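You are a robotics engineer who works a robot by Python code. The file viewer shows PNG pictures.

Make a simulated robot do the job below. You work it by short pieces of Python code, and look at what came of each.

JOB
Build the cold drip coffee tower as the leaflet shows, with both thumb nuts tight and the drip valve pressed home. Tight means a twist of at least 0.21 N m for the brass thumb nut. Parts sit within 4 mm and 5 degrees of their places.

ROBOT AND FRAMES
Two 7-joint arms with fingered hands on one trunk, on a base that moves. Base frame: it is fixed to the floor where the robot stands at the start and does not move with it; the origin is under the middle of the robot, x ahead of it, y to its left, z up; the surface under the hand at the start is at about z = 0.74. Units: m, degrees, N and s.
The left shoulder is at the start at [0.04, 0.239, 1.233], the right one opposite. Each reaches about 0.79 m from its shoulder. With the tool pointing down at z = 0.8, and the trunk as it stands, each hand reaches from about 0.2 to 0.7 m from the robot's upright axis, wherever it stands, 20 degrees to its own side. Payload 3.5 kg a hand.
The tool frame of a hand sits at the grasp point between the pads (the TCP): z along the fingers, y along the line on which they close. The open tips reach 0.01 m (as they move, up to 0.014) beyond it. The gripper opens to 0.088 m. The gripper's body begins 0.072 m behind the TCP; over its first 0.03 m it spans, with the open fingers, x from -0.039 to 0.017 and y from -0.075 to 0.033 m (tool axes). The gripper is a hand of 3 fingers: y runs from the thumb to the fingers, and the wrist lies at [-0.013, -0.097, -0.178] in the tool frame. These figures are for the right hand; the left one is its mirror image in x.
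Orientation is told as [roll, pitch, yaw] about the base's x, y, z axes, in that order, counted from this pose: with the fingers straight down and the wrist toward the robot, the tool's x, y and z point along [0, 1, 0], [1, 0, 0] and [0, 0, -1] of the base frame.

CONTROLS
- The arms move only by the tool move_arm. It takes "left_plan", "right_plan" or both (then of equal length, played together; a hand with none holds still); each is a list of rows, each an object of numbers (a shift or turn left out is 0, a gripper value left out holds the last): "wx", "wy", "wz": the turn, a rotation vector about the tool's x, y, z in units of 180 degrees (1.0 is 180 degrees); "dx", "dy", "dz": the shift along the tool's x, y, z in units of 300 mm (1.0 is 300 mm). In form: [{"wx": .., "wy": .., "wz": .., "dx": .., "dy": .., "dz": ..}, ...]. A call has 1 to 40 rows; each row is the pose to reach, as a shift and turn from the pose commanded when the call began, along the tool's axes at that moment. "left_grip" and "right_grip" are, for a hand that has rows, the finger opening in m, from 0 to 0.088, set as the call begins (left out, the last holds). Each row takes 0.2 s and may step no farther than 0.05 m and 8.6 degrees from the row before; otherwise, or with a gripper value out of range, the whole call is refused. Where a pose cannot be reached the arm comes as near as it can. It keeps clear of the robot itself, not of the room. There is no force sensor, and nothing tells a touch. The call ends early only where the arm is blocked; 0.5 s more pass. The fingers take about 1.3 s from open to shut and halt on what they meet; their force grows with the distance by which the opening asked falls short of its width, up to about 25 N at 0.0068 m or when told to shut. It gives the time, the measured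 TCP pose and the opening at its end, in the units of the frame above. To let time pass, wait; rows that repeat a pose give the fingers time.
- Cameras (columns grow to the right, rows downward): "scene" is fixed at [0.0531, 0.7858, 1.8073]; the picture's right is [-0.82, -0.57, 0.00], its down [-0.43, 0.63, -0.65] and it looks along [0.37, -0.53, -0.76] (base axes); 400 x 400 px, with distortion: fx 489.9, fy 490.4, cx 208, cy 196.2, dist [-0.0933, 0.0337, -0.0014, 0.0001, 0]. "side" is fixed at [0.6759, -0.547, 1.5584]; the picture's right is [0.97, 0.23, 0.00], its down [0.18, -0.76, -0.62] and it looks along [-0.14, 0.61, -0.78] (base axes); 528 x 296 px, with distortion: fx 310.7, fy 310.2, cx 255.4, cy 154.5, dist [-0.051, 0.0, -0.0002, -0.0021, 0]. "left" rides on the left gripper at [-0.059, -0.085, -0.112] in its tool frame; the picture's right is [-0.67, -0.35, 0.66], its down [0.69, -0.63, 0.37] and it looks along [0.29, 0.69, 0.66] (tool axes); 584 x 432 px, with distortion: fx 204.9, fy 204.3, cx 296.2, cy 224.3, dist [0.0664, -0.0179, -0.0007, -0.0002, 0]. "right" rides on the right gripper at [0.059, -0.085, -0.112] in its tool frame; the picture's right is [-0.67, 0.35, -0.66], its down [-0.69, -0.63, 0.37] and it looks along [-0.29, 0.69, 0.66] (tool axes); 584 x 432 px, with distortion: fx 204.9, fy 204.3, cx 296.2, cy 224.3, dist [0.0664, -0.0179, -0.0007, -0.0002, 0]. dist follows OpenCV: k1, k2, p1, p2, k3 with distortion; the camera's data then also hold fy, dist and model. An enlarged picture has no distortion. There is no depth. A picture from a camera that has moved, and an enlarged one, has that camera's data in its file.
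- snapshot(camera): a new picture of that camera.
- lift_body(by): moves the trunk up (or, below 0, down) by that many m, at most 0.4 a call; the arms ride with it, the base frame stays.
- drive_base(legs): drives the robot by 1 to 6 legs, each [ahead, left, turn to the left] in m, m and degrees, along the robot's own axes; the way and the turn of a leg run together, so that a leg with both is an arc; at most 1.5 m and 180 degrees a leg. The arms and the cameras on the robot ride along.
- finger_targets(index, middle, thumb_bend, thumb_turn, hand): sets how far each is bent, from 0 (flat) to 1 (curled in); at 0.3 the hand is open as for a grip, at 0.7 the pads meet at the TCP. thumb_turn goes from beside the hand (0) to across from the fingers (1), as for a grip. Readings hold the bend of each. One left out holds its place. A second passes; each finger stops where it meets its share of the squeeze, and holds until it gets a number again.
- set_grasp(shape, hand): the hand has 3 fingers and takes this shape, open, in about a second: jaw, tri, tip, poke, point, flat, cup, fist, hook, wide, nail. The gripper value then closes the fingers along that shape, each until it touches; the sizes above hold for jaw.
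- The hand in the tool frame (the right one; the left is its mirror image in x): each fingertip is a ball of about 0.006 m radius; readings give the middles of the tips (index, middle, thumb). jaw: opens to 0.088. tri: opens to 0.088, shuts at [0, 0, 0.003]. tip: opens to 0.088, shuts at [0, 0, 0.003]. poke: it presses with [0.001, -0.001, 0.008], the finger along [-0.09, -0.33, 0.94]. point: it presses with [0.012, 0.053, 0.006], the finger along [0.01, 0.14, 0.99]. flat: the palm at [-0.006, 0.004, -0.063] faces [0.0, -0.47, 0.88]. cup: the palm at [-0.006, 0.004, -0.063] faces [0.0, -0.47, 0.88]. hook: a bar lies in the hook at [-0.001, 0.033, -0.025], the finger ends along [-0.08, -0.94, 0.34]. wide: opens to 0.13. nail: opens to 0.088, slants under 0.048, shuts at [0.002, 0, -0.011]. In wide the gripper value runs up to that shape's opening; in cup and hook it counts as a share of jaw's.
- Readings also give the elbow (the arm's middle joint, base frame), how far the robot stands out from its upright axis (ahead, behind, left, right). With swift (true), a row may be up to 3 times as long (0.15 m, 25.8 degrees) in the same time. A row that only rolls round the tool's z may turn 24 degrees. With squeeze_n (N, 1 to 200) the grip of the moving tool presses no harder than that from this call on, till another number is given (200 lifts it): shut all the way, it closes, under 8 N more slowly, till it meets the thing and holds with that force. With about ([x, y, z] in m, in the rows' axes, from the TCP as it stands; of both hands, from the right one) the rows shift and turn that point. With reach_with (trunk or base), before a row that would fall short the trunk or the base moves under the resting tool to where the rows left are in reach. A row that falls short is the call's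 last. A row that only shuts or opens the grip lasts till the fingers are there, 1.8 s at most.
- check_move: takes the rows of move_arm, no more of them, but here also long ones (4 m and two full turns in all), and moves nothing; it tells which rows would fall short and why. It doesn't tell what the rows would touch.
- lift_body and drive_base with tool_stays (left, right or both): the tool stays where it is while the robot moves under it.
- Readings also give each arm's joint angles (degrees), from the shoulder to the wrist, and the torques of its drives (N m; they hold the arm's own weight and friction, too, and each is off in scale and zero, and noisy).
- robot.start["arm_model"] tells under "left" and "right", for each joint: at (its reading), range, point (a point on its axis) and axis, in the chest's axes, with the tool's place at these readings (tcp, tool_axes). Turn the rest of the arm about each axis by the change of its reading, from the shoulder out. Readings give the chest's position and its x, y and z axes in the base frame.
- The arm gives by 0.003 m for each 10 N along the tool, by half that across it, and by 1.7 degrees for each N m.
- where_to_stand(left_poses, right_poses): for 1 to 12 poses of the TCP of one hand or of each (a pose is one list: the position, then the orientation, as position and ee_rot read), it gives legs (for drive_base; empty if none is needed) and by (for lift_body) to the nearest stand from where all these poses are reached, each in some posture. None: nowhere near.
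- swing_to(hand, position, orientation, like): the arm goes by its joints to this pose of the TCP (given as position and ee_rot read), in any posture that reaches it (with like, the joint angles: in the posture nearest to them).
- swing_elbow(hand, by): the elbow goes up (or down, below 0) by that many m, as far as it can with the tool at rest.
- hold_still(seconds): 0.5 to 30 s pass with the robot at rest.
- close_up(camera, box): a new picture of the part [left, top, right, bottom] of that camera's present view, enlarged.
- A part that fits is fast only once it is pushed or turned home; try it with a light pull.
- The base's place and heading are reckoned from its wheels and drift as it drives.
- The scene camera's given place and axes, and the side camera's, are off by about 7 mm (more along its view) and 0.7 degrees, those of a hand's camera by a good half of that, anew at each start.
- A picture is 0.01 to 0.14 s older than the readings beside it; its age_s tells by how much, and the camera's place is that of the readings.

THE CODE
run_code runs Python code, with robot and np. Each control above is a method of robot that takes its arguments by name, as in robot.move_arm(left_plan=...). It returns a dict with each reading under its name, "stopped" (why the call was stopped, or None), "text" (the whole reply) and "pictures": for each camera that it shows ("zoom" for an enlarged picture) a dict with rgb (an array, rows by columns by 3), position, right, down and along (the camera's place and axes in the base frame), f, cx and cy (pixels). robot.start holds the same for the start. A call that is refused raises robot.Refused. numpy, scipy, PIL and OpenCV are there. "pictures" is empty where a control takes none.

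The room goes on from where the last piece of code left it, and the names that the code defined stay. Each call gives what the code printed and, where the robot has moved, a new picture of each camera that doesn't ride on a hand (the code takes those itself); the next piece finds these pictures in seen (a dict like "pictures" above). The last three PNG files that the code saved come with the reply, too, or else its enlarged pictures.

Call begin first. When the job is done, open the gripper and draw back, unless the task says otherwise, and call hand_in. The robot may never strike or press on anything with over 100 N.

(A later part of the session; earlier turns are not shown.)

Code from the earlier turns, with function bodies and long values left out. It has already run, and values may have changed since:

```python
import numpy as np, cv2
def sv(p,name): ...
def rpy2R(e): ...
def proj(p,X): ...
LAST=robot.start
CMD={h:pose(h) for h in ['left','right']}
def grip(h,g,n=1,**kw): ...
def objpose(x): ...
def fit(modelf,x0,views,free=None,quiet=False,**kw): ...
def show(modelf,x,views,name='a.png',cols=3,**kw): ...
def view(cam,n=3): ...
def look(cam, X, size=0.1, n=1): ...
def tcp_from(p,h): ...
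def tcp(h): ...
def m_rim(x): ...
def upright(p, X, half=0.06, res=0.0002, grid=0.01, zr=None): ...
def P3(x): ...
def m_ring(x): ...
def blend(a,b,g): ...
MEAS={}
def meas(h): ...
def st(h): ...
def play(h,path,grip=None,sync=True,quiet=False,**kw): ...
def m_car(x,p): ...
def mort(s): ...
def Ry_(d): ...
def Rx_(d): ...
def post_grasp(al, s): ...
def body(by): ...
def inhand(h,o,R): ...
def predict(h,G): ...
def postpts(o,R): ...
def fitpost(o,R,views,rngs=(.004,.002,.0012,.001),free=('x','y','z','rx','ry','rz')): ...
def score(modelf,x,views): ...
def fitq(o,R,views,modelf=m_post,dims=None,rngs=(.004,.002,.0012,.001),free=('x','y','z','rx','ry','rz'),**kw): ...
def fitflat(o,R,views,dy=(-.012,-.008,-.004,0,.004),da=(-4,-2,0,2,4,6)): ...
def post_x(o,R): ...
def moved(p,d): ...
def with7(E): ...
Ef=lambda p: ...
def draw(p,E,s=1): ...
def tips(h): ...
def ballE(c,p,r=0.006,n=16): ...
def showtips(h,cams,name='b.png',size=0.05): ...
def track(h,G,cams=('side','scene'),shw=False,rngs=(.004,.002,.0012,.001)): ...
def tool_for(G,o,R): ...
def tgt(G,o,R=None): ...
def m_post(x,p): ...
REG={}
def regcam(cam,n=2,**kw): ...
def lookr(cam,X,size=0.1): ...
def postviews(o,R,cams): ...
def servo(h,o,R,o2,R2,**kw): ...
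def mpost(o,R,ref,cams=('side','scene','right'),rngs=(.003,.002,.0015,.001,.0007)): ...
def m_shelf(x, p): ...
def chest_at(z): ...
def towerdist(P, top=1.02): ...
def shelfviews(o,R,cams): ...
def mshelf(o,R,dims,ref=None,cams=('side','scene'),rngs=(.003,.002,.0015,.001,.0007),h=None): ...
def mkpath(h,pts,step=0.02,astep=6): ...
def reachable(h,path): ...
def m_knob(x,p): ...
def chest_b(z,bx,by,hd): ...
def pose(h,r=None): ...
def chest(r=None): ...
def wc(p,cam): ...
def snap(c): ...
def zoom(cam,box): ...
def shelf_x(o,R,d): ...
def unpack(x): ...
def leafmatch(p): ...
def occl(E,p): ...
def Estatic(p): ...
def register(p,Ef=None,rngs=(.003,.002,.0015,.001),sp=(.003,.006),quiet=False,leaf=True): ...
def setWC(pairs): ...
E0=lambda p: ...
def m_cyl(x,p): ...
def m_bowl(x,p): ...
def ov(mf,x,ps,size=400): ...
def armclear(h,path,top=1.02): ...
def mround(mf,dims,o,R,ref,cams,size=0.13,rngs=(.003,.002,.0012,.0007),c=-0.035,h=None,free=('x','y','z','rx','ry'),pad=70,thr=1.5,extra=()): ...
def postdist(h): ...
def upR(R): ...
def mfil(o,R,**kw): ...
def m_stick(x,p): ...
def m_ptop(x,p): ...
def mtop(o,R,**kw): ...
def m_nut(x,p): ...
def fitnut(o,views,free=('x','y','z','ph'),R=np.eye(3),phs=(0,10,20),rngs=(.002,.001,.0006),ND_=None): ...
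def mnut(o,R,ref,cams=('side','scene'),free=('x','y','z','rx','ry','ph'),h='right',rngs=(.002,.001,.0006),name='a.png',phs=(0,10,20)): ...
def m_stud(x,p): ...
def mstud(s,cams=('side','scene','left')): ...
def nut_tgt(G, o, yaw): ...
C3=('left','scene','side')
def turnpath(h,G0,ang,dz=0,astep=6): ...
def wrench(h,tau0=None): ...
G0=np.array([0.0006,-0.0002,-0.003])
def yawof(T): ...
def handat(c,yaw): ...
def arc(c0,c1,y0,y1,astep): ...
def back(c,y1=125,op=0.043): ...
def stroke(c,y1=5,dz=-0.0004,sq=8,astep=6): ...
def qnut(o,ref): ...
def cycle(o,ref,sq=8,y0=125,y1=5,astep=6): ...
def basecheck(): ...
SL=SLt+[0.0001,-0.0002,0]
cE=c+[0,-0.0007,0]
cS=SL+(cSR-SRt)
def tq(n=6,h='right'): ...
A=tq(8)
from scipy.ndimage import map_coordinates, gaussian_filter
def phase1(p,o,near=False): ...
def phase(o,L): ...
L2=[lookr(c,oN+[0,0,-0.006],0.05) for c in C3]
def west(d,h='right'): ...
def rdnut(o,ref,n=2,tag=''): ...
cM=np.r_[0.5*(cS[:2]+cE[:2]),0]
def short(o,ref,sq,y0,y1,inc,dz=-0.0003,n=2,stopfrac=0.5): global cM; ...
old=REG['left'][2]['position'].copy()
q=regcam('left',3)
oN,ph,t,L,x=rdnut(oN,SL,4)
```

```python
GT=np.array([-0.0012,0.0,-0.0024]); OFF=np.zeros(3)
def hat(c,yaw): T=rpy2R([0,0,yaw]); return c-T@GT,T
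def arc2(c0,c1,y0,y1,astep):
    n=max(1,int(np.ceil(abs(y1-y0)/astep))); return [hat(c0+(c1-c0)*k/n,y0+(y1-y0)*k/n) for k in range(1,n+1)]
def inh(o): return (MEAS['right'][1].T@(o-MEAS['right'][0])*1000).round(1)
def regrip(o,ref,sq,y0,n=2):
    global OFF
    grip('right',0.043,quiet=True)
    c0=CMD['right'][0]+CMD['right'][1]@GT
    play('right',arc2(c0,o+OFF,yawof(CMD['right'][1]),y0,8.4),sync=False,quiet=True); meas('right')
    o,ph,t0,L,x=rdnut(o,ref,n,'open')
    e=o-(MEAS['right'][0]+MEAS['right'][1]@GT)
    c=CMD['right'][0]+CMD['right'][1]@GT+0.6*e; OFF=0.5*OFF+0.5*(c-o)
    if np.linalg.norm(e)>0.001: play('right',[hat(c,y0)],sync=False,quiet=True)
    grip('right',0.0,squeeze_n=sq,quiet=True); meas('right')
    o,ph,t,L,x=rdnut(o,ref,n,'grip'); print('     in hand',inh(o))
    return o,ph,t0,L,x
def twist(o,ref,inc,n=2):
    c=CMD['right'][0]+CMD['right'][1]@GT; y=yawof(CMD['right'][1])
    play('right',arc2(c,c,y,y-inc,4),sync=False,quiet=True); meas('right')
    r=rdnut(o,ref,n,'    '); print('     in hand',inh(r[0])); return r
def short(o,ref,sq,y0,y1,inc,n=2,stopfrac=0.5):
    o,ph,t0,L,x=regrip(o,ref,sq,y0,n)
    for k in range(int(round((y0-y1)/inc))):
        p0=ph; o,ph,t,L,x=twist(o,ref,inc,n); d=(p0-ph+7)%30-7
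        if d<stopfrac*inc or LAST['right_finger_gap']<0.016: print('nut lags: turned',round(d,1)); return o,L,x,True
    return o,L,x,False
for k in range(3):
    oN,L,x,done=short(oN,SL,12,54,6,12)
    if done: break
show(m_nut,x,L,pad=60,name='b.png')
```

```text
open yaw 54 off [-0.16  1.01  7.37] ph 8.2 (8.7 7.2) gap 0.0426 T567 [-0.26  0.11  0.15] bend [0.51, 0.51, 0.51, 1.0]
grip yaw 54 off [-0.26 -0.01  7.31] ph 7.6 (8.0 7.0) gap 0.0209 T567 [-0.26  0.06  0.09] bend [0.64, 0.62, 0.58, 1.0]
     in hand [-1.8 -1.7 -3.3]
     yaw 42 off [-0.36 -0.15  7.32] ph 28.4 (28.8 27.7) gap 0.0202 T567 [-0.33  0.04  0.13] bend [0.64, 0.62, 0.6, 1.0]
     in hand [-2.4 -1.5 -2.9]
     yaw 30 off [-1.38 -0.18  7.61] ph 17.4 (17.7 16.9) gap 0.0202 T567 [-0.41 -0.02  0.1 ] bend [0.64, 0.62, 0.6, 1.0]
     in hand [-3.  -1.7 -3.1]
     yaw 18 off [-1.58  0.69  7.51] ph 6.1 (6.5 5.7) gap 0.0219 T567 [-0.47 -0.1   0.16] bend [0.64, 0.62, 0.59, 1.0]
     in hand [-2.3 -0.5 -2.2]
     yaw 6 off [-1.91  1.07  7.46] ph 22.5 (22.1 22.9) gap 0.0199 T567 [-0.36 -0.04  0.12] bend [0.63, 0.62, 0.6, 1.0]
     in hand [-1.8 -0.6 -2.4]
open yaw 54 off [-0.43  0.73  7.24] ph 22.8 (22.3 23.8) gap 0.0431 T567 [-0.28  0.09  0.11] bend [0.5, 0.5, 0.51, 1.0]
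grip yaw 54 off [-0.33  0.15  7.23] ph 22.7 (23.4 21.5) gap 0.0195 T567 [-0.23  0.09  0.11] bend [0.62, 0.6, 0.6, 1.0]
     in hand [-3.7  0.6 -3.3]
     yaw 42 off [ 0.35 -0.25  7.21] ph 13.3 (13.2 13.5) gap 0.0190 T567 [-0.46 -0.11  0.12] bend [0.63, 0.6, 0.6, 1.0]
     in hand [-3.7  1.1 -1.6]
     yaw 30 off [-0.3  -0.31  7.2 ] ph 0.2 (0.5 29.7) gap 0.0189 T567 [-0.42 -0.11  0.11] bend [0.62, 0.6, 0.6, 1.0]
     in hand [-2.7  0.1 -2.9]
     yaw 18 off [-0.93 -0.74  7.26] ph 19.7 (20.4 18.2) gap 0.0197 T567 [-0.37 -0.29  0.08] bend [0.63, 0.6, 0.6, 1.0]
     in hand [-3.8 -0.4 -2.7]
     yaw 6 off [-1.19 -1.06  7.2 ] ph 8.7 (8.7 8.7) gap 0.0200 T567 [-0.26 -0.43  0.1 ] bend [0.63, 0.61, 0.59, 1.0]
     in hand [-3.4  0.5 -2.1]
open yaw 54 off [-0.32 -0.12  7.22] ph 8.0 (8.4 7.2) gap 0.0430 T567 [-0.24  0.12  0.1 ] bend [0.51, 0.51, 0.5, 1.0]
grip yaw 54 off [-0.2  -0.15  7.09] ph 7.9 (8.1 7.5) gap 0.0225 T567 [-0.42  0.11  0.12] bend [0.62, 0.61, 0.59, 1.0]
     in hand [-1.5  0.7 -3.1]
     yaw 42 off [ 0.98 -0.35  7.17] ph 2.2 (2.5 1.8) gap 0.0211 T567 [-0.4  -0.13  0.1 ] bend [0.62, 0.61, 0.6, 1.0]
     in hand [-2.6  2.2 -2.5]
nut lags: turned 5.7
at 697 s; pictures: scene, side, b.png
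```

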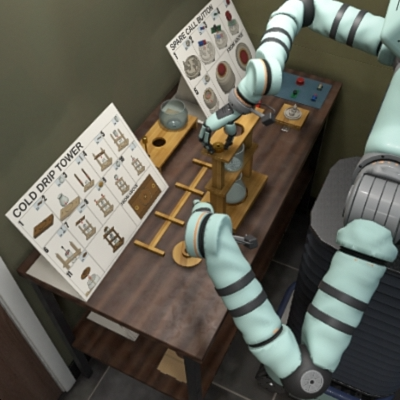

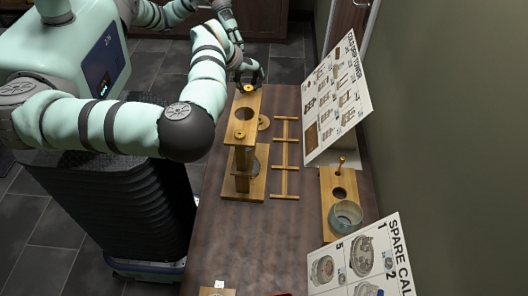

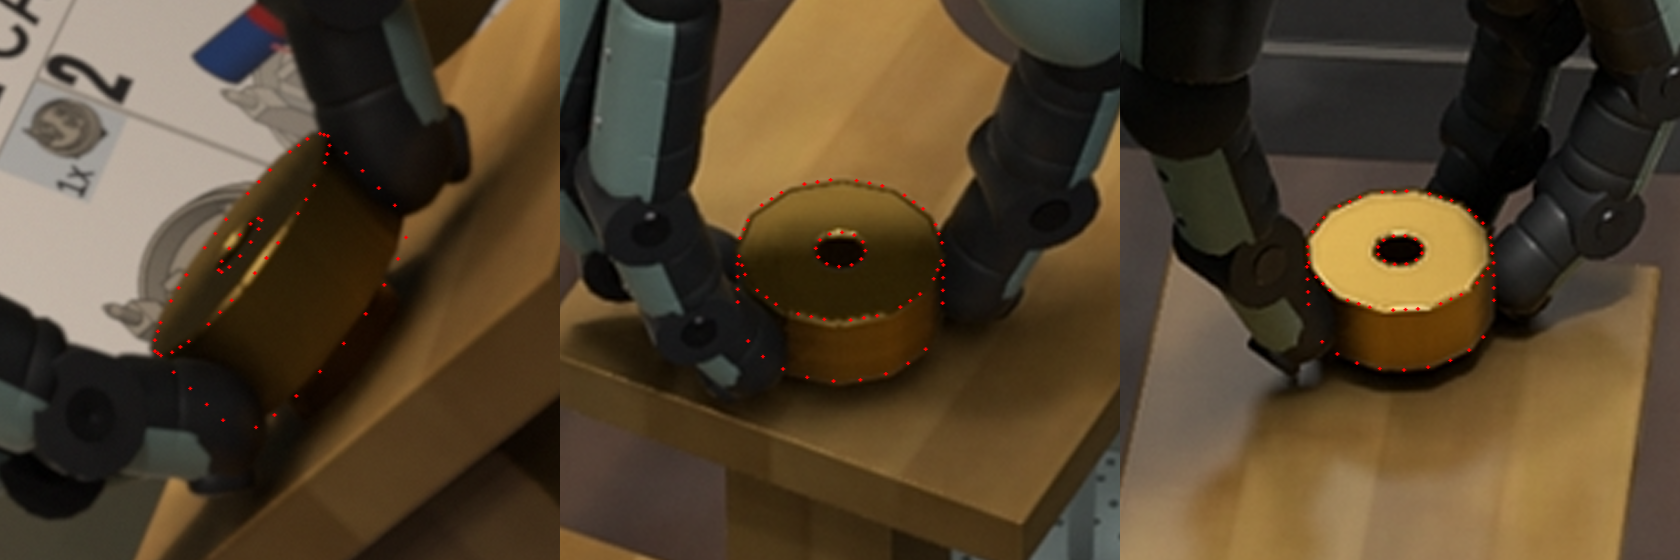

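```python
ph=2.2
for k in range(4):
    p0=ph; oN,ph,t,L,x=twist(oN,SL,9,3); d=(p0-ph+7)%30-7; print('     turned',round(d,1))
    if t[6]>0.25 or LAST['right_finger_gap']<0.016: break
show(m_nut,x,L,pad=60,name='b.png')
```

```text
yaw 33 off [-0.32 -0.11  7.04] ph 19.7 (20.4 18.5) gap 0.0215 T567 [-0.26 -0.16  0.13] bend [0.62, 0.61, 0.6, 1.0]
     in hand [-1.5  0.6 -1.9]
     turned 12.5
     yaw 24 off [ 0.03 -0.4   7.17] ph 14.0 (14.8 12.7) gap 0.0216 T567 [-0.42 -0.25  0.18] bend [0.62, 0.61, 0.6, 1.0]
     in hand [-1.6  1.  -3.1]
     turned 5.7
     yaw 15 off [-0.09 -0.4   7.11] ph 5.5 (5.4 5.8) gap 0.0217 T567 [-0.28 -0.37  0.1 ] bend [0.62, 0.61, 0.6, 1.0]
     in hand [-1.9  0.2 -2.3]
     turned 8.5
     yaw 6 off [ 0.03 -0.54  7.13] ph 26.4 (26.4 26.4) gap 0.0215 T567 [-0.23 -0.42  0.14] bend [0.62, 0.61, 0.6, 1.0]
     in hand [-1.4  0.4 -1.8]
     turned 9.1
at 707 s; pictures: scene, side, b.png
```

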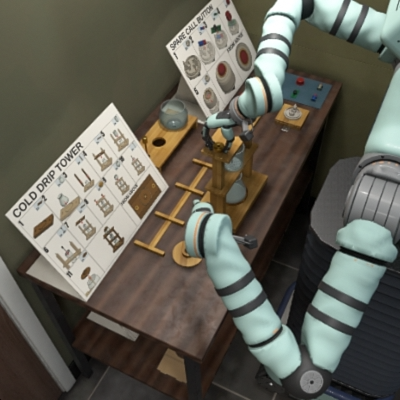

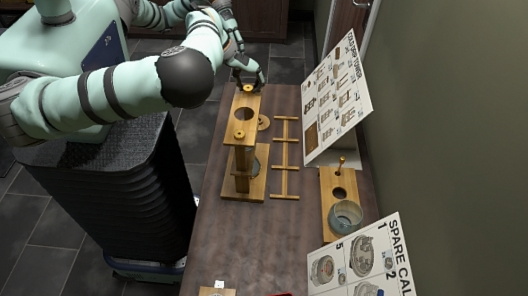

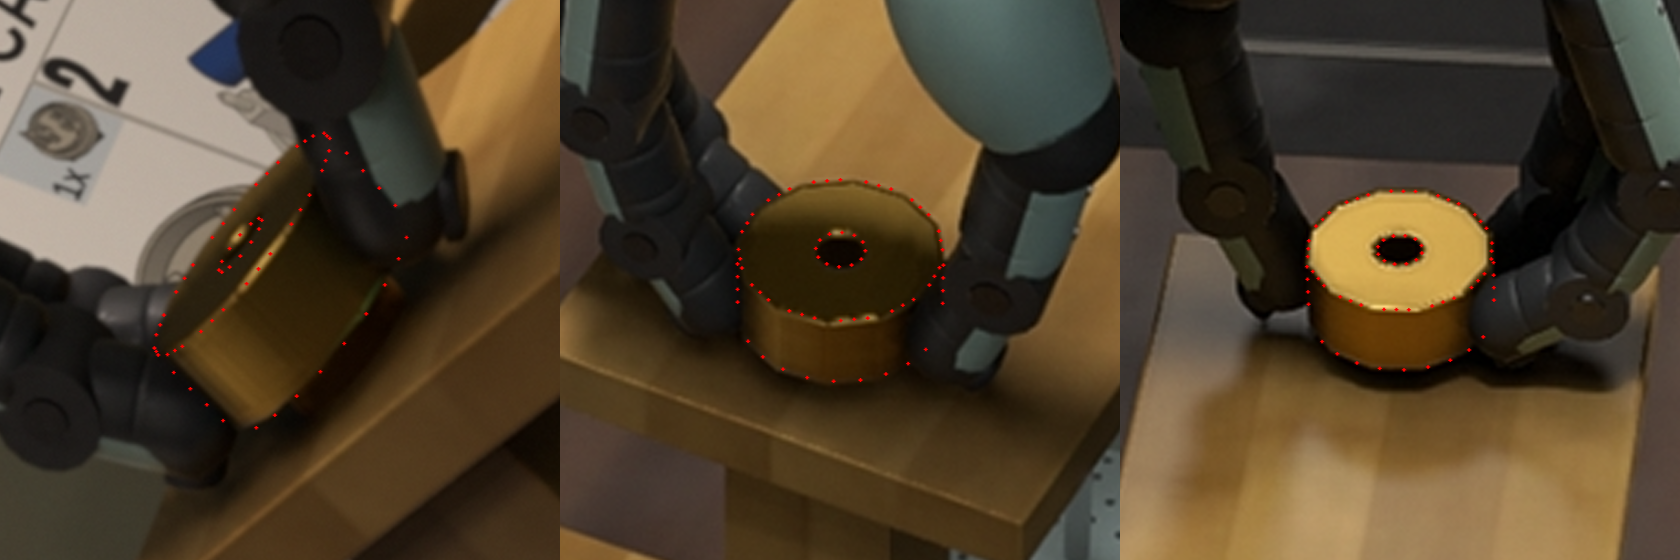

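```python
def short(o,ref,sq,y0,y1,inc,n=2,maxlag=11,maxT=0.25):
    o,ph,t0,L,x=regrip(o,ref,sq,y0,n); lag=0
    for k in range(int(round((y0-y1)/inc))):
        p0=ph; o,ph,t,L,x=twist(o,ref,inc,n); d=(p0-ph+7)%30-7; lag+=inc-d
        print('     turned %.1f lag %.1f'%(d,lag))
        if lag>maxlag or t[6]>maxT or LAST['right_finger_gap']<0.016: return o,ph,L,x,True
    return o,ph,L,x,False
for k in range(4):
    oN,ph,L,x,done=short(oN,SL,12,54,6,12)
    if done: break
show(m_nut,x,L,pad=60,name='b.png')
```

```text
open yaw 54 off [-0.12 -0.04  7.  ] ph 26.6 (26.8 26.2) gap 0.0420 T567 [-0.27  0.13  0.11] bend [0.5, 0.51, 0.51, 1.0]
grip yaw 54 off [-0.08 -0.03  6.98] ph 26.1 (26.3 25.6) gap 0.0209 T567 [-0.35  0.07  0.05] bend [0.62, 0.61, 0.59, 1.0]
     in hand [-1.1  0.1 -2.7]
     yaw 42 off [1.15 0.14 7.07] ph 26.0 (26.1 26.0) gap 0.0192 T567 [-0.4  -0.11  0.14] bend [0.62, 0.61, 0.6, 1.0]
     in hand [-2.2  0.7 -3. ]
     turned 0.1 lag 11.9
at 716 s; pictures: scene, side, b.png
```

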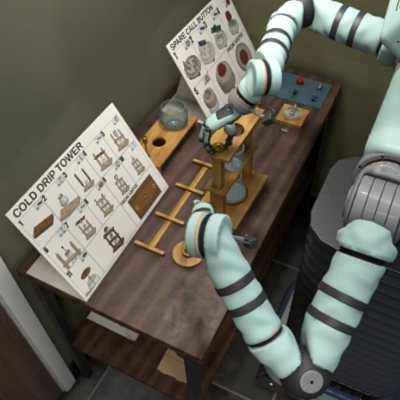

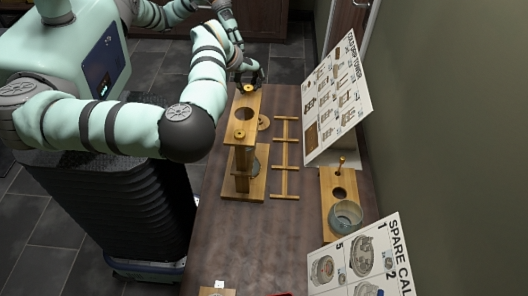

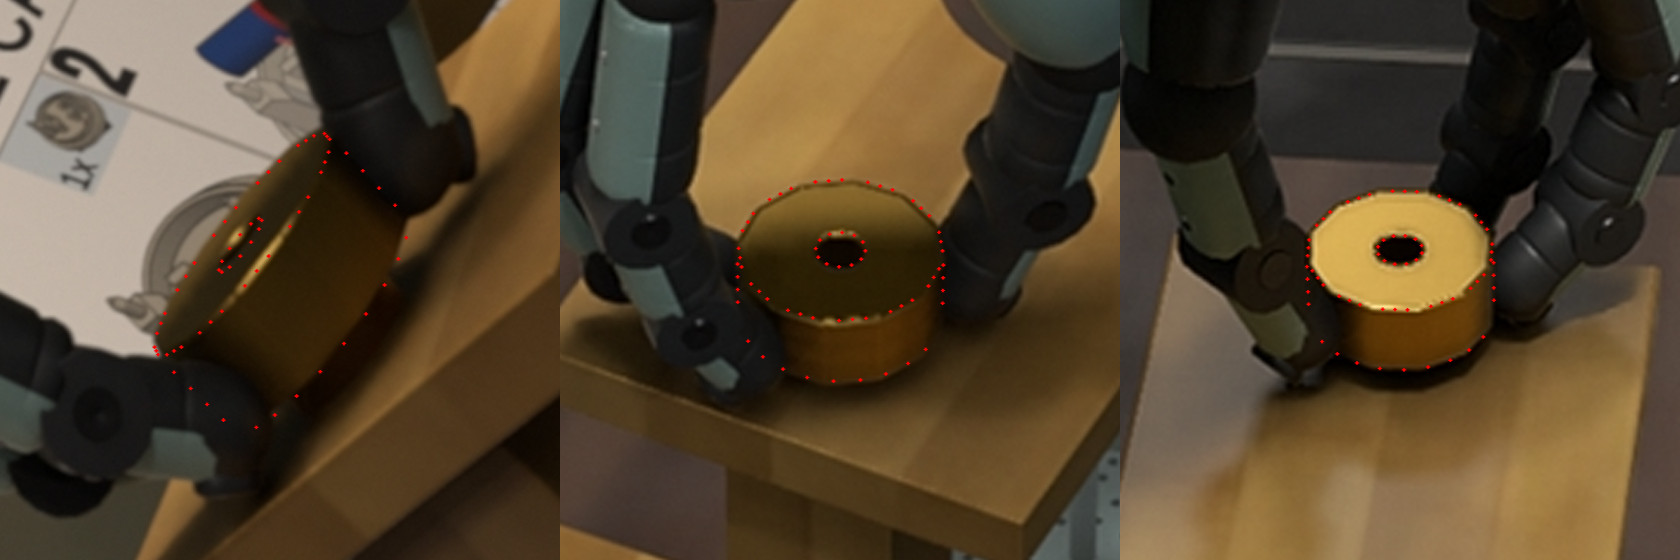

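```python
print(np.array(LAST['right_fingertips'])*1000)
for k in range(3):
    p0=ph; oN,ph,t,L,x=twist(oN,SL,6,6); d=(p0-ph+7)%30-7; print('     turned',round(d,1),(np.array(LAST['right_fingertips'])*1000).round(1).tolist())
    if t[6]>0.4 or LAST['right_finger_gap']<0.0165 or np.linalg.norm((oN-SL)[:2])>0.004: break
show(m_nut,x,L,pad=120,name='b.png')
p=look('right',oN,0.07); sv(p['rgb'],'a.png')
```

```text
[[  7.8  14.3   3.2]
 [ -6.8  16.    3. ]
 [ -1.  -17.8   2.5]]
     yaw 36 off [ 0.71 -0.28  7.17] ph 23.4 (23.9 22.1) gap 0.0205 T567 [-0.44 -0.23  0.18] bend [0.63, 0.61, 0.59, 1.0]
     in hand [-1.7  0.4 -3.1]
     turned 2.6 [[7.1, 13.2, 2.9], [-6.7, 16.2, 3.1], [0.2, -18.4, 0.9]]
     yaw 30 off [ 0.83 -0.52  7.23] ph 18.5 (18.8 17.9) gap 0.0206 T567 [-0.35 -0.37  0.16] bend [0.63, 0.61, 0.6, 1.0]
     in hand [-1.2  0.8 -3.1]
     turned 4.9 [[7.1, 13.2, 2.9], [-6.7, 16.2, 3.1], [0.6, -18.4, 1.5]]
     yaw 24 off [ 0.78 -0.72  7.38] ph 14.4 (15.5 12.2) gap 0.0204 T567 [-0.44 -0.42  0.2 ] bend [0.63, 0.61, 0.59, 1.0]
     in hand [-0.8 -0.8 -3.9]
     turned 4.1 [[7.1, 13.2, 2.9], [-6.7, 16.2, 3.1], [1.2, -17.7, 1.6]]
at 728 s; pictures: scene, side, b.png, a.png
```

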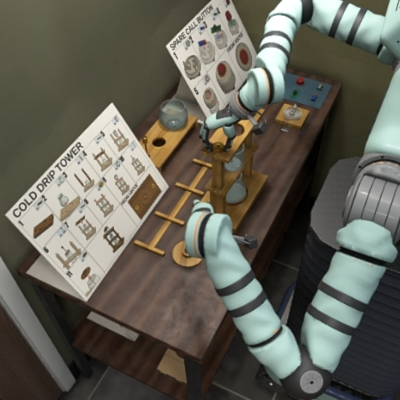

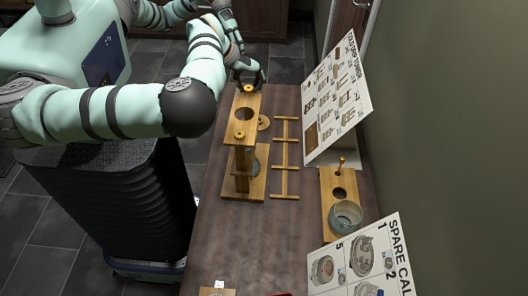

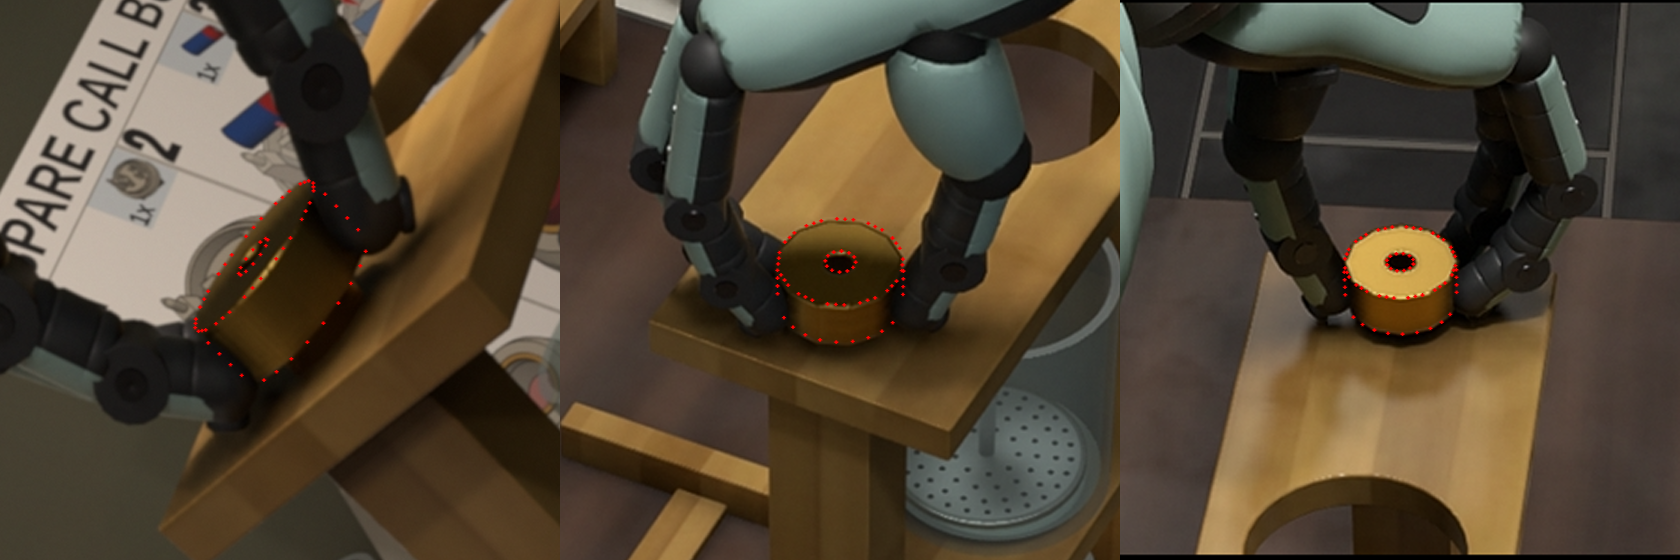

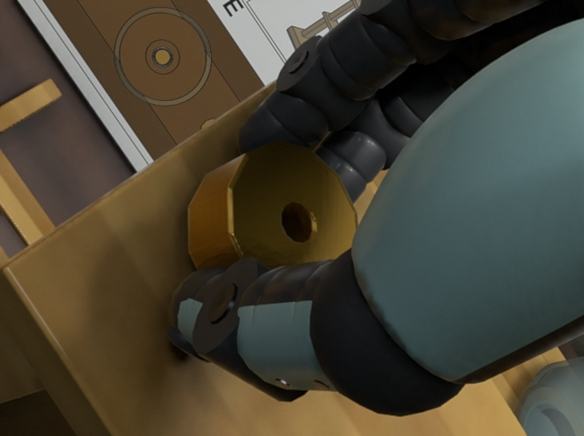

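```python
def loadcheck(n=8):
    A=tq(n).mean(0); grip('right',0.043,quiet=True); B=tq(n).mean(0); w,s=west(A-B)
    print('loaded',A.round(2),'\nfree  ',B.round(2),'\nwrench F',w[:3].round(1),'M',w[3:].round(3),'+-',round(s,3),' q7 only',round((A-B)[6]/wrench('right')[5,6],3)); return w
for k in range(3):
    p0=ph; oN,ph,t,L,x=twist(oN,SL,6,6); d=(p0-ph+7)%30-7; print('     turned',round(d,1),(np.array(LAST['right_fingertips'])*1000).round(1).tolist())
    if t[6]>0.4 or LAST['right_finger_gap']<0.0165 or np.linalg.norm((oN-SL)[:2])>0.004: break
show(m_nut,x,L,pad=120,name='b.png')
loadcheck(); oN,ph,t,L,x=rdnut(oN,SL,0,'open'); basecheck()
```

```text
yaw 18 off [ 0.23 -0.44  7.12] ph 8.5 (8.6 8.4) gap 0.0201 T567 [-0.3  -0.43  0.17] bend [0.63, 0.61, 0.59, 1.0]
     in hand [-1.3  0.7 -3.2]
     turned 5.9 [[7.1, 13.2, 2.9], [-6.7, 16.2, 3.1], [1.2, -17.7, 1.6]]
     yaw 12 off [ 0.23 -1.34  7.33] ph 7.9 (7.9 8.1) gap 0.0191 T567 [ 0.14 -0.59 -0.01] bend [0.64, 0.61, 0.6, 1.0]
     in hand [-3.   0.  -4.2]
     turned 0.6 [[6.6, 12.9, 3.1], [-6.7, 16.2, 3.1], [1.0, -18.3, 1.7]]
     yaw 6 off [ 0.36 -2.45  8.11] ph 7.8 (7.7 7.9) gap 0.0202 T567 [ 0.07 -0.69 -0.02] bend [0.64, 0.61, 0.59, 1.0]
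     in hand [-3.3 -0.6 -4.5]
     turned 0.1 [[7.0, 12.4, 3.1], [-6.2, 16.4, 3.6], [-0.2, -18.2, 1.8]]
loaded [11.91  5.76  4.2  -1.1   0.02 -0.66  0.04] 
free   [12.97  4.54  5.51 -1.19 -0.36 -0.21  0.09] 
wrench F [ 0.5 -4.2 -0.9] M [ 0.    -0.001 -0.111] +- 0.027  q7 only 0.053
open yaw 6 off [ 0.37 -0.06  7.03] ph 7.7 (8.1 7.2) gap 0.0422 T567 [-0.37 -0.2   0.11] bend [0.5, 0.5, 0.52, 1.0]
base shift mm -0.09 0.13 deg -0.04
at 749 s; pictures: scene, side, b.png
```

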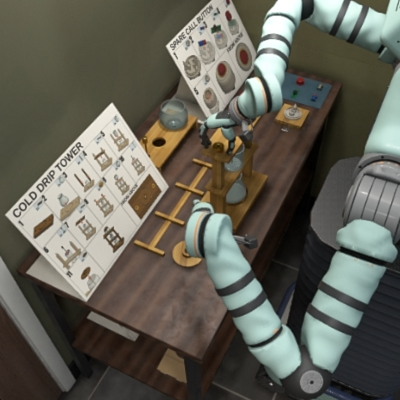

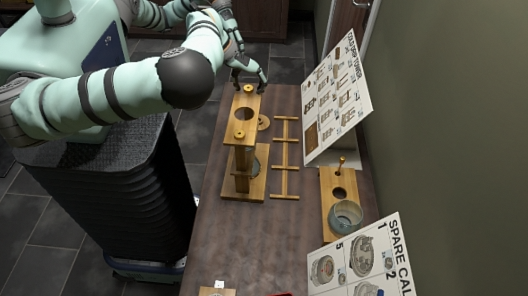

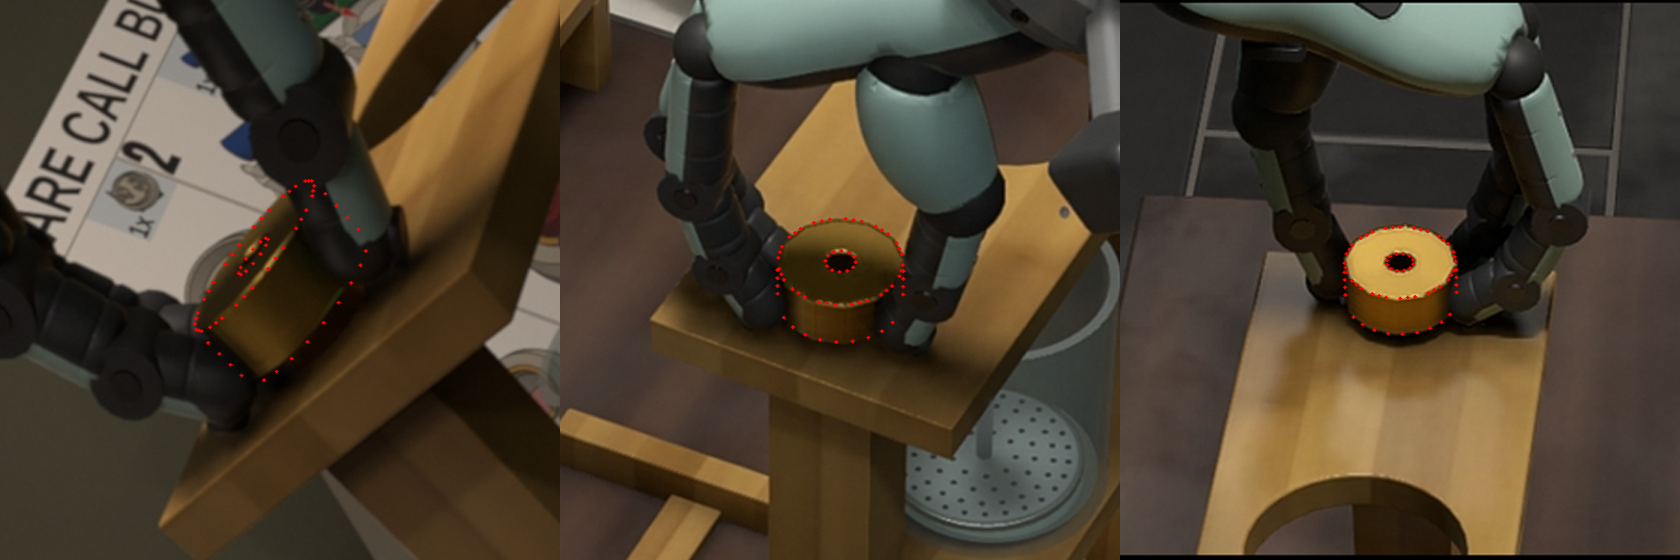

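```python
GT=np.array([-0.0003,0.0,-0.0022])
def base_curve(o,ys,n=6):
    # unloaded torques along the stroke, hand open, turning the same way
    grip('right',0.043,quiet=True)
    c0=CMD['right'][0]+CMD['right'][1]@GT; c=o+OFF
    play('right',arc2(c0,c,yawof(CMD['right'][1]),ys[0]+6,8.4),sync=False,quiet=True)
    out=[]
    for y in ys:
        play('right',arc2(c,c,yawof(CMD['right'][1]),y,4),sync=False,quiet=True); out.append(np.r_[y,tq(n).mean(0)])
    out=np.array(out); print(out.round(2)); return np.polyfit(out[:,0],out[:,1:],2 if len(ys)>4 else 1)
BC=base_curve(oN,[54,44,34,24,14,6])
def load(t):
    y=yawof(CMD['right'][1]); w,s=west(t-np.polyval(BC,y)); T=CMD['right'][1]
    print('     F tool',(T.T@w[:3]).round(1),'twist %.3f'%(-w[5]),'dq7 %.3f'%(t-np.polyval(BC,y))[6]); return T.T@w[:3],-w[5]
oN,ph,t0,L,x=regrip(oN,SL,200,50,4); load(tq(6).mean(0)); print((np.array(LAST['right_fingertips'])*1000).round(1).tolist())
show(m_nut,x,L,pad=120,name='b.png')
```

```text
[[54.   13.56  3.4   5.9  -0.09 -0.27  0.08  0.11]
 [44.   13.36  3.51  5.86 -0.29 -0.31  0.03  0.08]
 [34.   13.3   3.78  5.85 -0.28 -0.35 -0.06  0.11]
 [24.   13.2   3.92  5.74 -0.65 -0.38 -0.12  0.09]
 [14.   13.1   4.23  5.63 -0.87 -0.38 -0.17  0.1 ]
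 [ 6.   12.86  4.57  5.57 -0.95 -0.38 -0.21  0.1 ]]
open yaw 50 off [0.24 0.05 7.04] ph 7.2 (7.5 6.8) gap 0.0422 T567 [-0.29  0.08  0.11] bend [0.5, 0.5, 0.52, 1.0]
grip yaw 50 off [0.17 0.07 7.04] ph 7.8 (8.6 6.3) gap 0.0164 T567 [-0.34  0.34  0.11] bend [0.62, 0.62, 0.59, 1.0]
     in hand [ 0.2 -0.1 -2.5]
     F tool [ 1.8  1.  -0.6] twist 0.027 dq7 0.090
[[9.0, 14.2, 3.2], [-6.3, 14.7, 3.0], [2.0, -16.6, 1.6]]
at 785 s; pictures: scene, side, b.png
```

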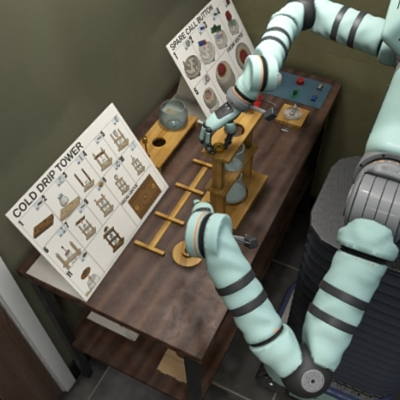

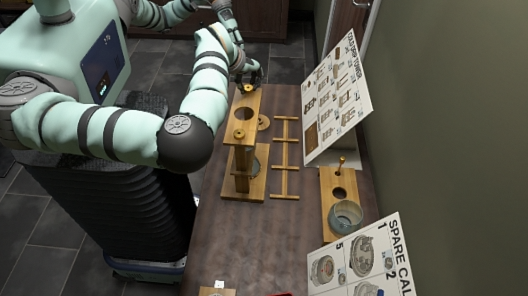

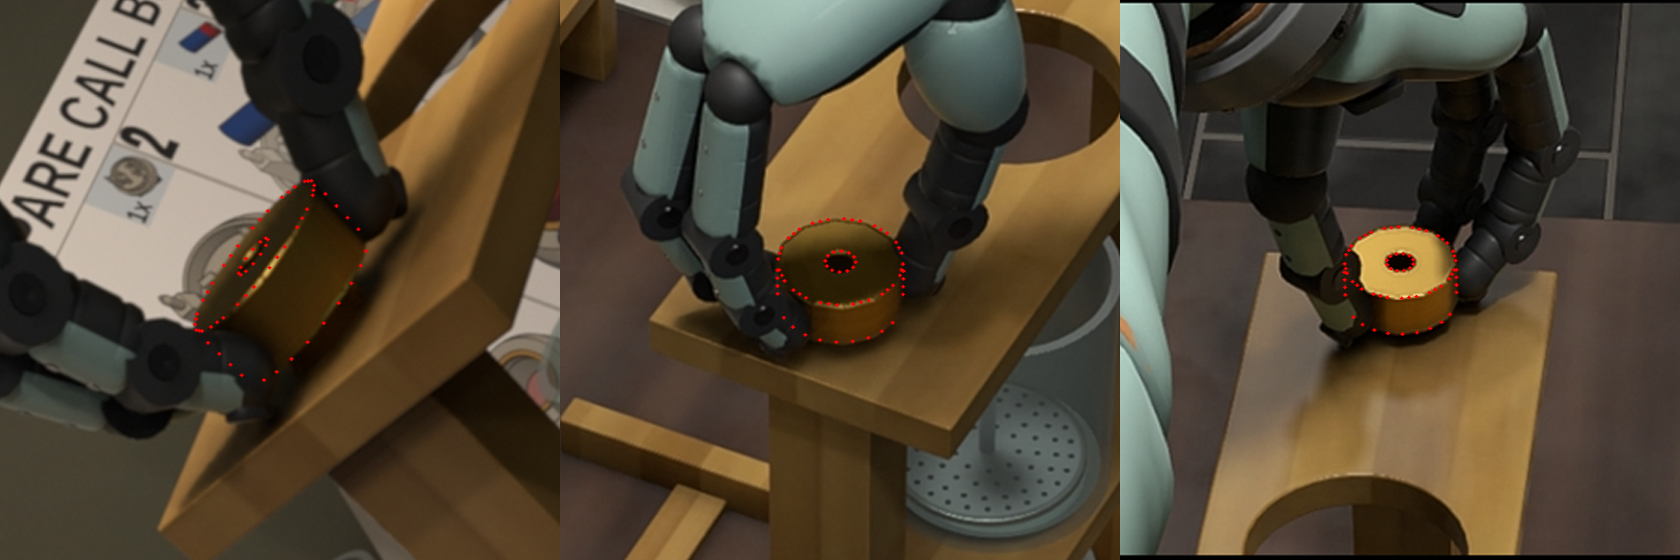

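```python
def twist2(o,ref,inc,ph,F=None,n=6):
    c=CMD['right'][0]+CMD['right'][1]@GT; y=yawof(CMD['right'][1]); c1=c.copy()
    if F is not None: c1=c-CMD['right'][1]@(np.clip(F*[1,1,0]*0.0002,-0.0008,0.0008))
    play('right',arc2(c,c1,y,y-inc,3),sync=False,quiet=True); meas('right')
    o,p1,t,L,x=rdnut(o,ref,n,'    '); d=(ph-p1+7)%30-7
    print('     turned %.1f'%d,'in hand',inh(o),(np.array(LAST['right_fingertips'])*1000).round(1).tolist()); F,M=load(t)
    return o,p1,F,M,L,x
F=None
for k in range(4):
    oN,ph,F,M,L,x=twist2(oN,SL,5,ph,F)
    if M>0.33 or np.linalg.norm(F[:2])>4.5 or LAST['right_finger_gap']<0.013 or np.linalg.norm((oN-SL)[:2])>0.003: break
show(m_nut,x,L,pad=120,name='b.png')
```

```text
yaw 45 off [-0.71  0.06  7.16] ph 7.5 (7.6 7.4) gap 0.0165 T567 [-0.34  0.14  0.26] bend [0.62, 0.62, 0.59, 1.0]
     turned 0.3 in hand [ 0.3 -0.1 -2.6] [[8.6, 13.9, 2.8], [-6.6, 14.1, 2.6], [0.7, -16.8, 2.0]]
     F tool [ 0.7 -0.1 -1.2] twist 0.166 dq7 0.161
     yaw 40 off [0.51 0.25 7.08] ph 1.9 (2.0 1.6) gap 0.0165 T567 [-0.49  0.15  0.31] bend [0.62, 0.62, 0.59, 1.0]
     turned 5.6 in hand [ 0.1  0.3 -3.3] [[8.6, 13.9, 2.8], [-6.6, 14.1, 2.6], [0.7, -16.8, 2.0]]
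     F tool [ 1.   0.6 -1.7] twist 0.203 dq7 0.212
     yaw 35 off [ 0.35 -0.13  7.1 ] ph 27.5 (28.1 26.8) gap 0.0162 T567 [-0.34 -0.06  0.28] bend [0.62, 0.63, 0.59, 1.0]
     turned 4.4 in hand [ 0.2  0.1 -2.6] [[8.6, 13.9, 2.8], [-7.9, 13.6, 2.9], [1.3, -17.2, 1.9]]
     F tool [-0.  -0.7 -1.4] twist 0.226 dq7 0.184
     yaw 30 off [-0.48 -0.08  7.15] ph 24.7 (24.9 24.1) gap 0.0165 T567 [-0.01 -0.22  0.22] bend [0.62, 0.62, 0.6, 1.0]
     turned 2.8 in hand [ 0.7  1.  -2.8] [[8.6, 13.9, 2.8], [-8.1, 15.1, 3.8], [0.1, -17.4, 2.0]]
     F tool [-1.4 -1.6  0.9] twist 0.242 dq7 0.129
at 800 s; pictures: scene, side, b.png
```

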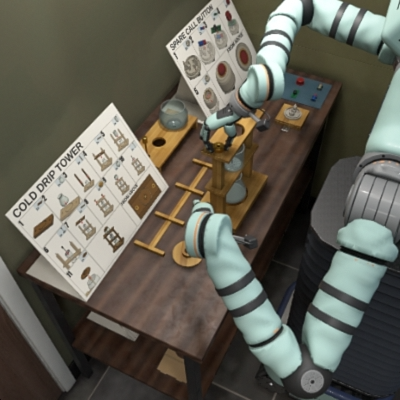

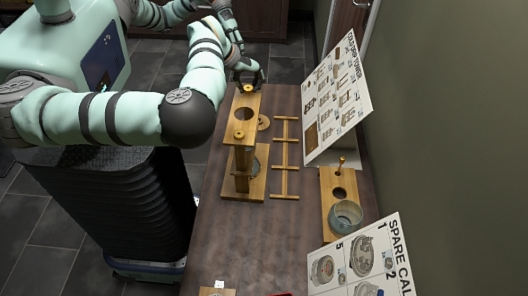

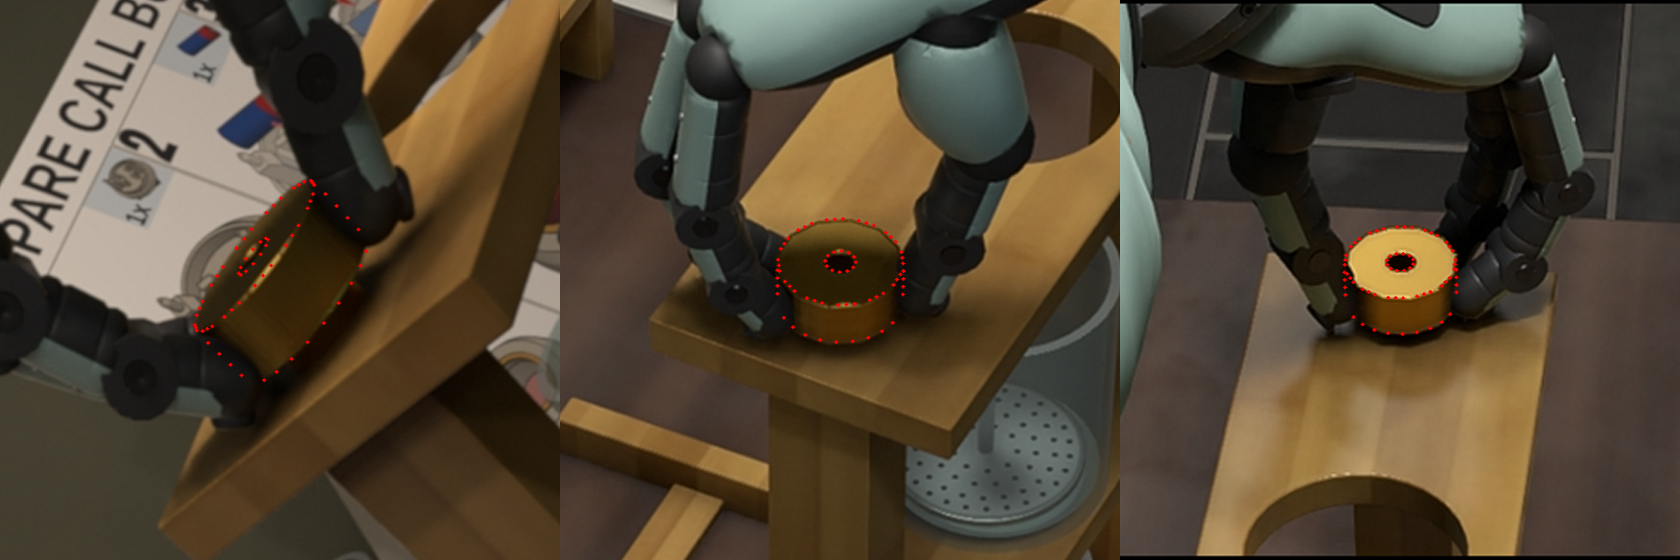

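```python
for k in range(4):
    oN,ph,F,M,L,x=twist2(oN,SL,5,ph,F)
    if M>0.325 or np.linalg.norm(F[:2])>4.5 or LAST['right_finger_gap']<0.013 or np.linalg.norm((oN-SL)[:2])>0.003: break
show(m_nut,x,L,pad=120,name='b.png')
loadcheck(); oN,ph,t,L,x=rdnut(oN,SL,0,'open'); basecheck()
```

```text
yaw 25 off [0.27 0.4  6.88] ph 15.9 (16.2 15.6) gap 0.0171 T567 [-0.38  0.06  0.35] bend [0.63, 0.63, 0.59, 1.0]
     turned 8.8 in hand [ 0.9  0.2 -2.5] [[8.6, 13.9, 2.8], [-9.2, 13.4, 2.3], [1.8, -16.5, 2.4]]
     F tool [1.3 0.7 0.8] twist 0.271 dq7 0.255
     yaw 20 off [0.57 0.25 6.97] ph 13.5 (13.8 13.2) gap 0.0170 T567 [-0.46 -0.19  0.32] bend [0.63, 0.63, 0.6, 1.0]
     turned 2.4 in hand [-0.2  0.2 -3.4] [[8.6, 13.9, 2.8], [-9.2, 13.4, 2.3], [0.0, -16.9, 2.5]]
     F tool [-0.  -0.  -1.3] twist 0.274 dq7 0.228
     yaw 15 off [0.83 0.14 6.98] ph 9.5 (9.5 9.4) gap 0.0170 T567 [-0.44 -0.29  0.31] bend [0.63, 0.63, 0.6, 1.0]
     turned 4.0 in hand [-0.3 -0.3 -3.2] [[8.6, 13.9, 2.8], [-9.2, 13.4, 2.3], [0.0, -16.9, 2.5]]
     F tool [-0.5  0.  -1.3] twist 0.273 dq7 0.214
     yaw 10 off [ 1.03 -0.2   7.26] ph 4.9 (5.4 4.4) gap 0.0166 T567 [-0.59 -0.6   0.31] bend [0.63, 0.63, 0.6, 1.0]
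     turned 4.6 in hand [-0.3 -0.3 -2.3] [[8.6, 13.9, 2.8], [-9.2, 13.4, 2.3], [-0.4, -16.4, 1.9]]
     F tool [-1.6  0.3 -3.3] twist 0.285 dq7 0.206
loaded [14.15  5.69  6.2  -1.55 -0.58 -0.59  0.32] 
free   [13.05  4.43  5.53 -0.88 -0.37 -0.21  0.1 ] 
wrench F [ 0.5 -1.4  3.4] M [-0.001 -0.    -0.296] +- 0.027  q7 only -0.277
open yaw 10 off [0.29 0.2  7.07] ph 5.9 (6.1 5.6) gap 0.0422 T567 [-0.35 -0.18  0.09] bend [0.5, 0.5, 0.5, 1.0]
base shift mm -0.09 0.14 deg -0.06
at 826 s; pictures: scene, side, b.png
```

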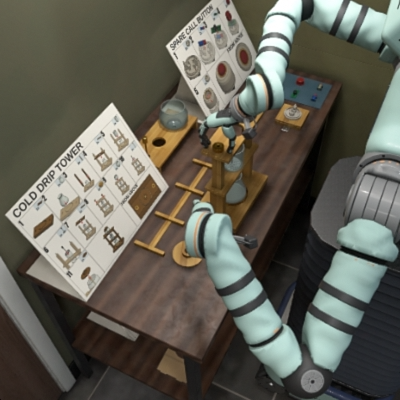

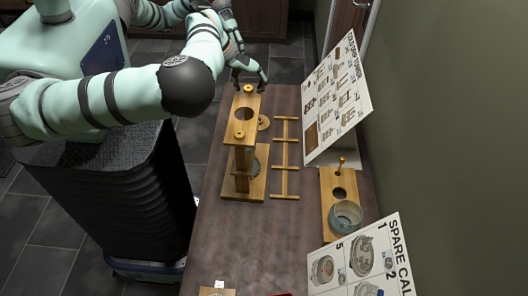

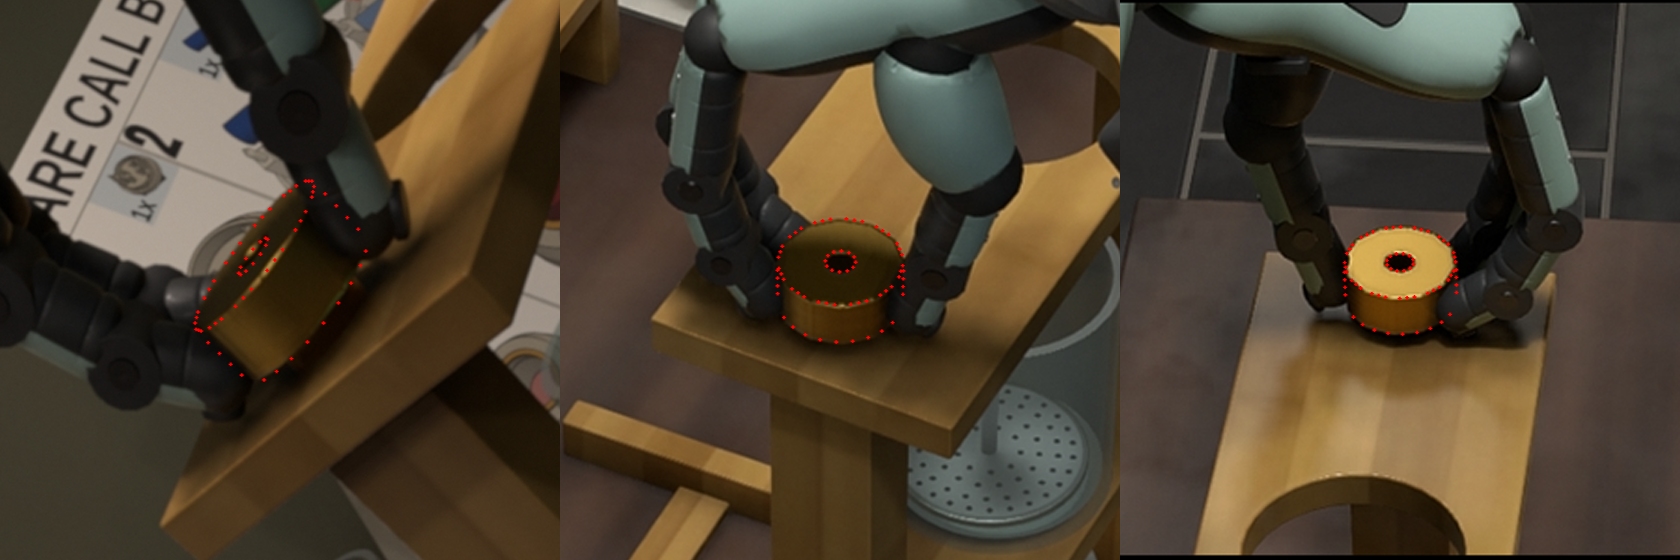

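```python
oN,ph,t0,L,x=regrip(oN,SL,200,48,3); F,M=load(tq(4).mean(0))
tot=0
for k in range(5):
    p0=ph; oN,ph,F,M,L,x=twist2(oN,SL,5,ph,F); tot+=(p0-ph+7)%30-7
    if M>0.335 or tot>15 or np.linalg.norm(F[:2])>4.5 or LAST['right_finger_gap']<0.013 or np.linalg.norm((oN-SL)[:2])>0.003: break
show(m_nut,x,L,pad=120,name='b.png')
loadcheck(); oN,ph,t,L,x=rdnut(oN,SL,0,'open'); basecheck(); print('total',tot)
```

```text
open yaw 48 off [0.38 0.12 6.96] ph 5.9 (5.8 5.9) gap 0.0422 T567 [-0.3   0.04  0.1 ] bend [0.5, 0.5, 0.5, 1.0]
grip yaw 48 off [-0.49 -0.02  7.03] ph 5.7 (5.4 6.4) gap 0.0153 T567 [-0.25  0.08  0.11] bend [0.62, 0.63, 0.59, 1.0]
     in hand [-1.3 -0.7 -2.8]
     F tool [ 0.5 -0.5 -0.8] twist -0.004 dq7 0.012
     yaw 43 off [-0.17  0.01  7.05] ph 5.9 (6.3 4.9) gap 0.0149 T567 [-0.36  0.28  0.24] bend [0.63, 0.62, 0.59, 1.0]
     turned -0.2 in hand [-1.3 -0.2 -3.1] [[7.7, 12.8, 2.7], [-5.8, 14.0, 3.5], [0.7, -18.6, 1.9]]
     F tool [ 1.5  0.2 -1.5] twist 0.105 dq7 0.140
     yaw 38 off [-1.02  0.04  7.19] ph 5.4 (5.2 5.7) gap 0.0146 T567 [-0.38  0.05  0.35] bend [0.63, 0.62, 0.6, 1.0]
     turned 0.5 in hand [-0.7 -1.  -3.4] [[7.3, 13.2, 3.2], [-9.4, 14.3, 3.6], [-1.4, -18.1, 1.8]]
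     F tool [ 0.6 -0.1 -1.3] twist 0.281 dq7 0.251
     yaw 33 off [-0.61 -0.05  7.1 ] ph 29.4 (0.0 28.5) gap 0.0146 T567 [-0.31  0.    0.36] bend [0.63, 0.62, 0.6, 1.0]
     turned 6.0 in hand [-1.   0.4 -3.2] [[7.3, 13.2, 3.2], [-9.4, 14.3, 3.6], [0.0, -17.3, 2.2]]
     F tool [ 0.4 -0.7 -1.3] twist 0.316 dq7 0.268
     yaw 28 off [-0.67  0.    7.08] ph 23.2 (24.2 21.7) gap 0.0141 T567 [-0.4   0.21  0.3 ] bend [0.61, 0.68, 0.59, 0.99]
     turned 6.2 in hand [-1.5 -0.4 -3.2] [[7.1, 15.5, 4.4], [-7.4, 8.8, 2.7], [4.0, -17.7, 2.1]]
     F tool [ 1.9 -0.2 -1.1] twist 0.181 dq7 0.209
     yaw 23 off [-0.23  1.55  6.34] ph 25.3 (21.4 25.8) gap 0.0133 T567 [-0.51  0.2   0.17] bend [0.61, 0.66, 0.59, 1.0]
     turned -2.1 in hand [ 2.8  0.7 -2. ] [[8.1, 15.2, 3.5], [-7.0, 10.1, 3.0], [1.3, -16.2, 1.9]]
     F tool [ 2.2 -0.1 -1.5] twist -0.004 dq7 0.073
loaded [13.86  3.31  6.64 -0.46 -0.49  0.2   0.22] 
free   [13.12  3.97  5.72 -0.56 -0.36 -0.11  0.11] 
wrench F [-0.8  2.1  1.2] M [ 0.     0.001 -0.043] +- 0.027  q7 only -0.138
open yaw 23 off [-0.03  0.15  6.99] ph 24.6 (24.5 24.9) gap 0.0440 T567 [-0.33 -0.14  0.1 ] bend [0.51, 0.5, 0.5, 1.0]
base shift mm -0.1 0.16 deg -0.06
total 10.399999999999999
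at 864 s; pictures: scene, side, b.png
```

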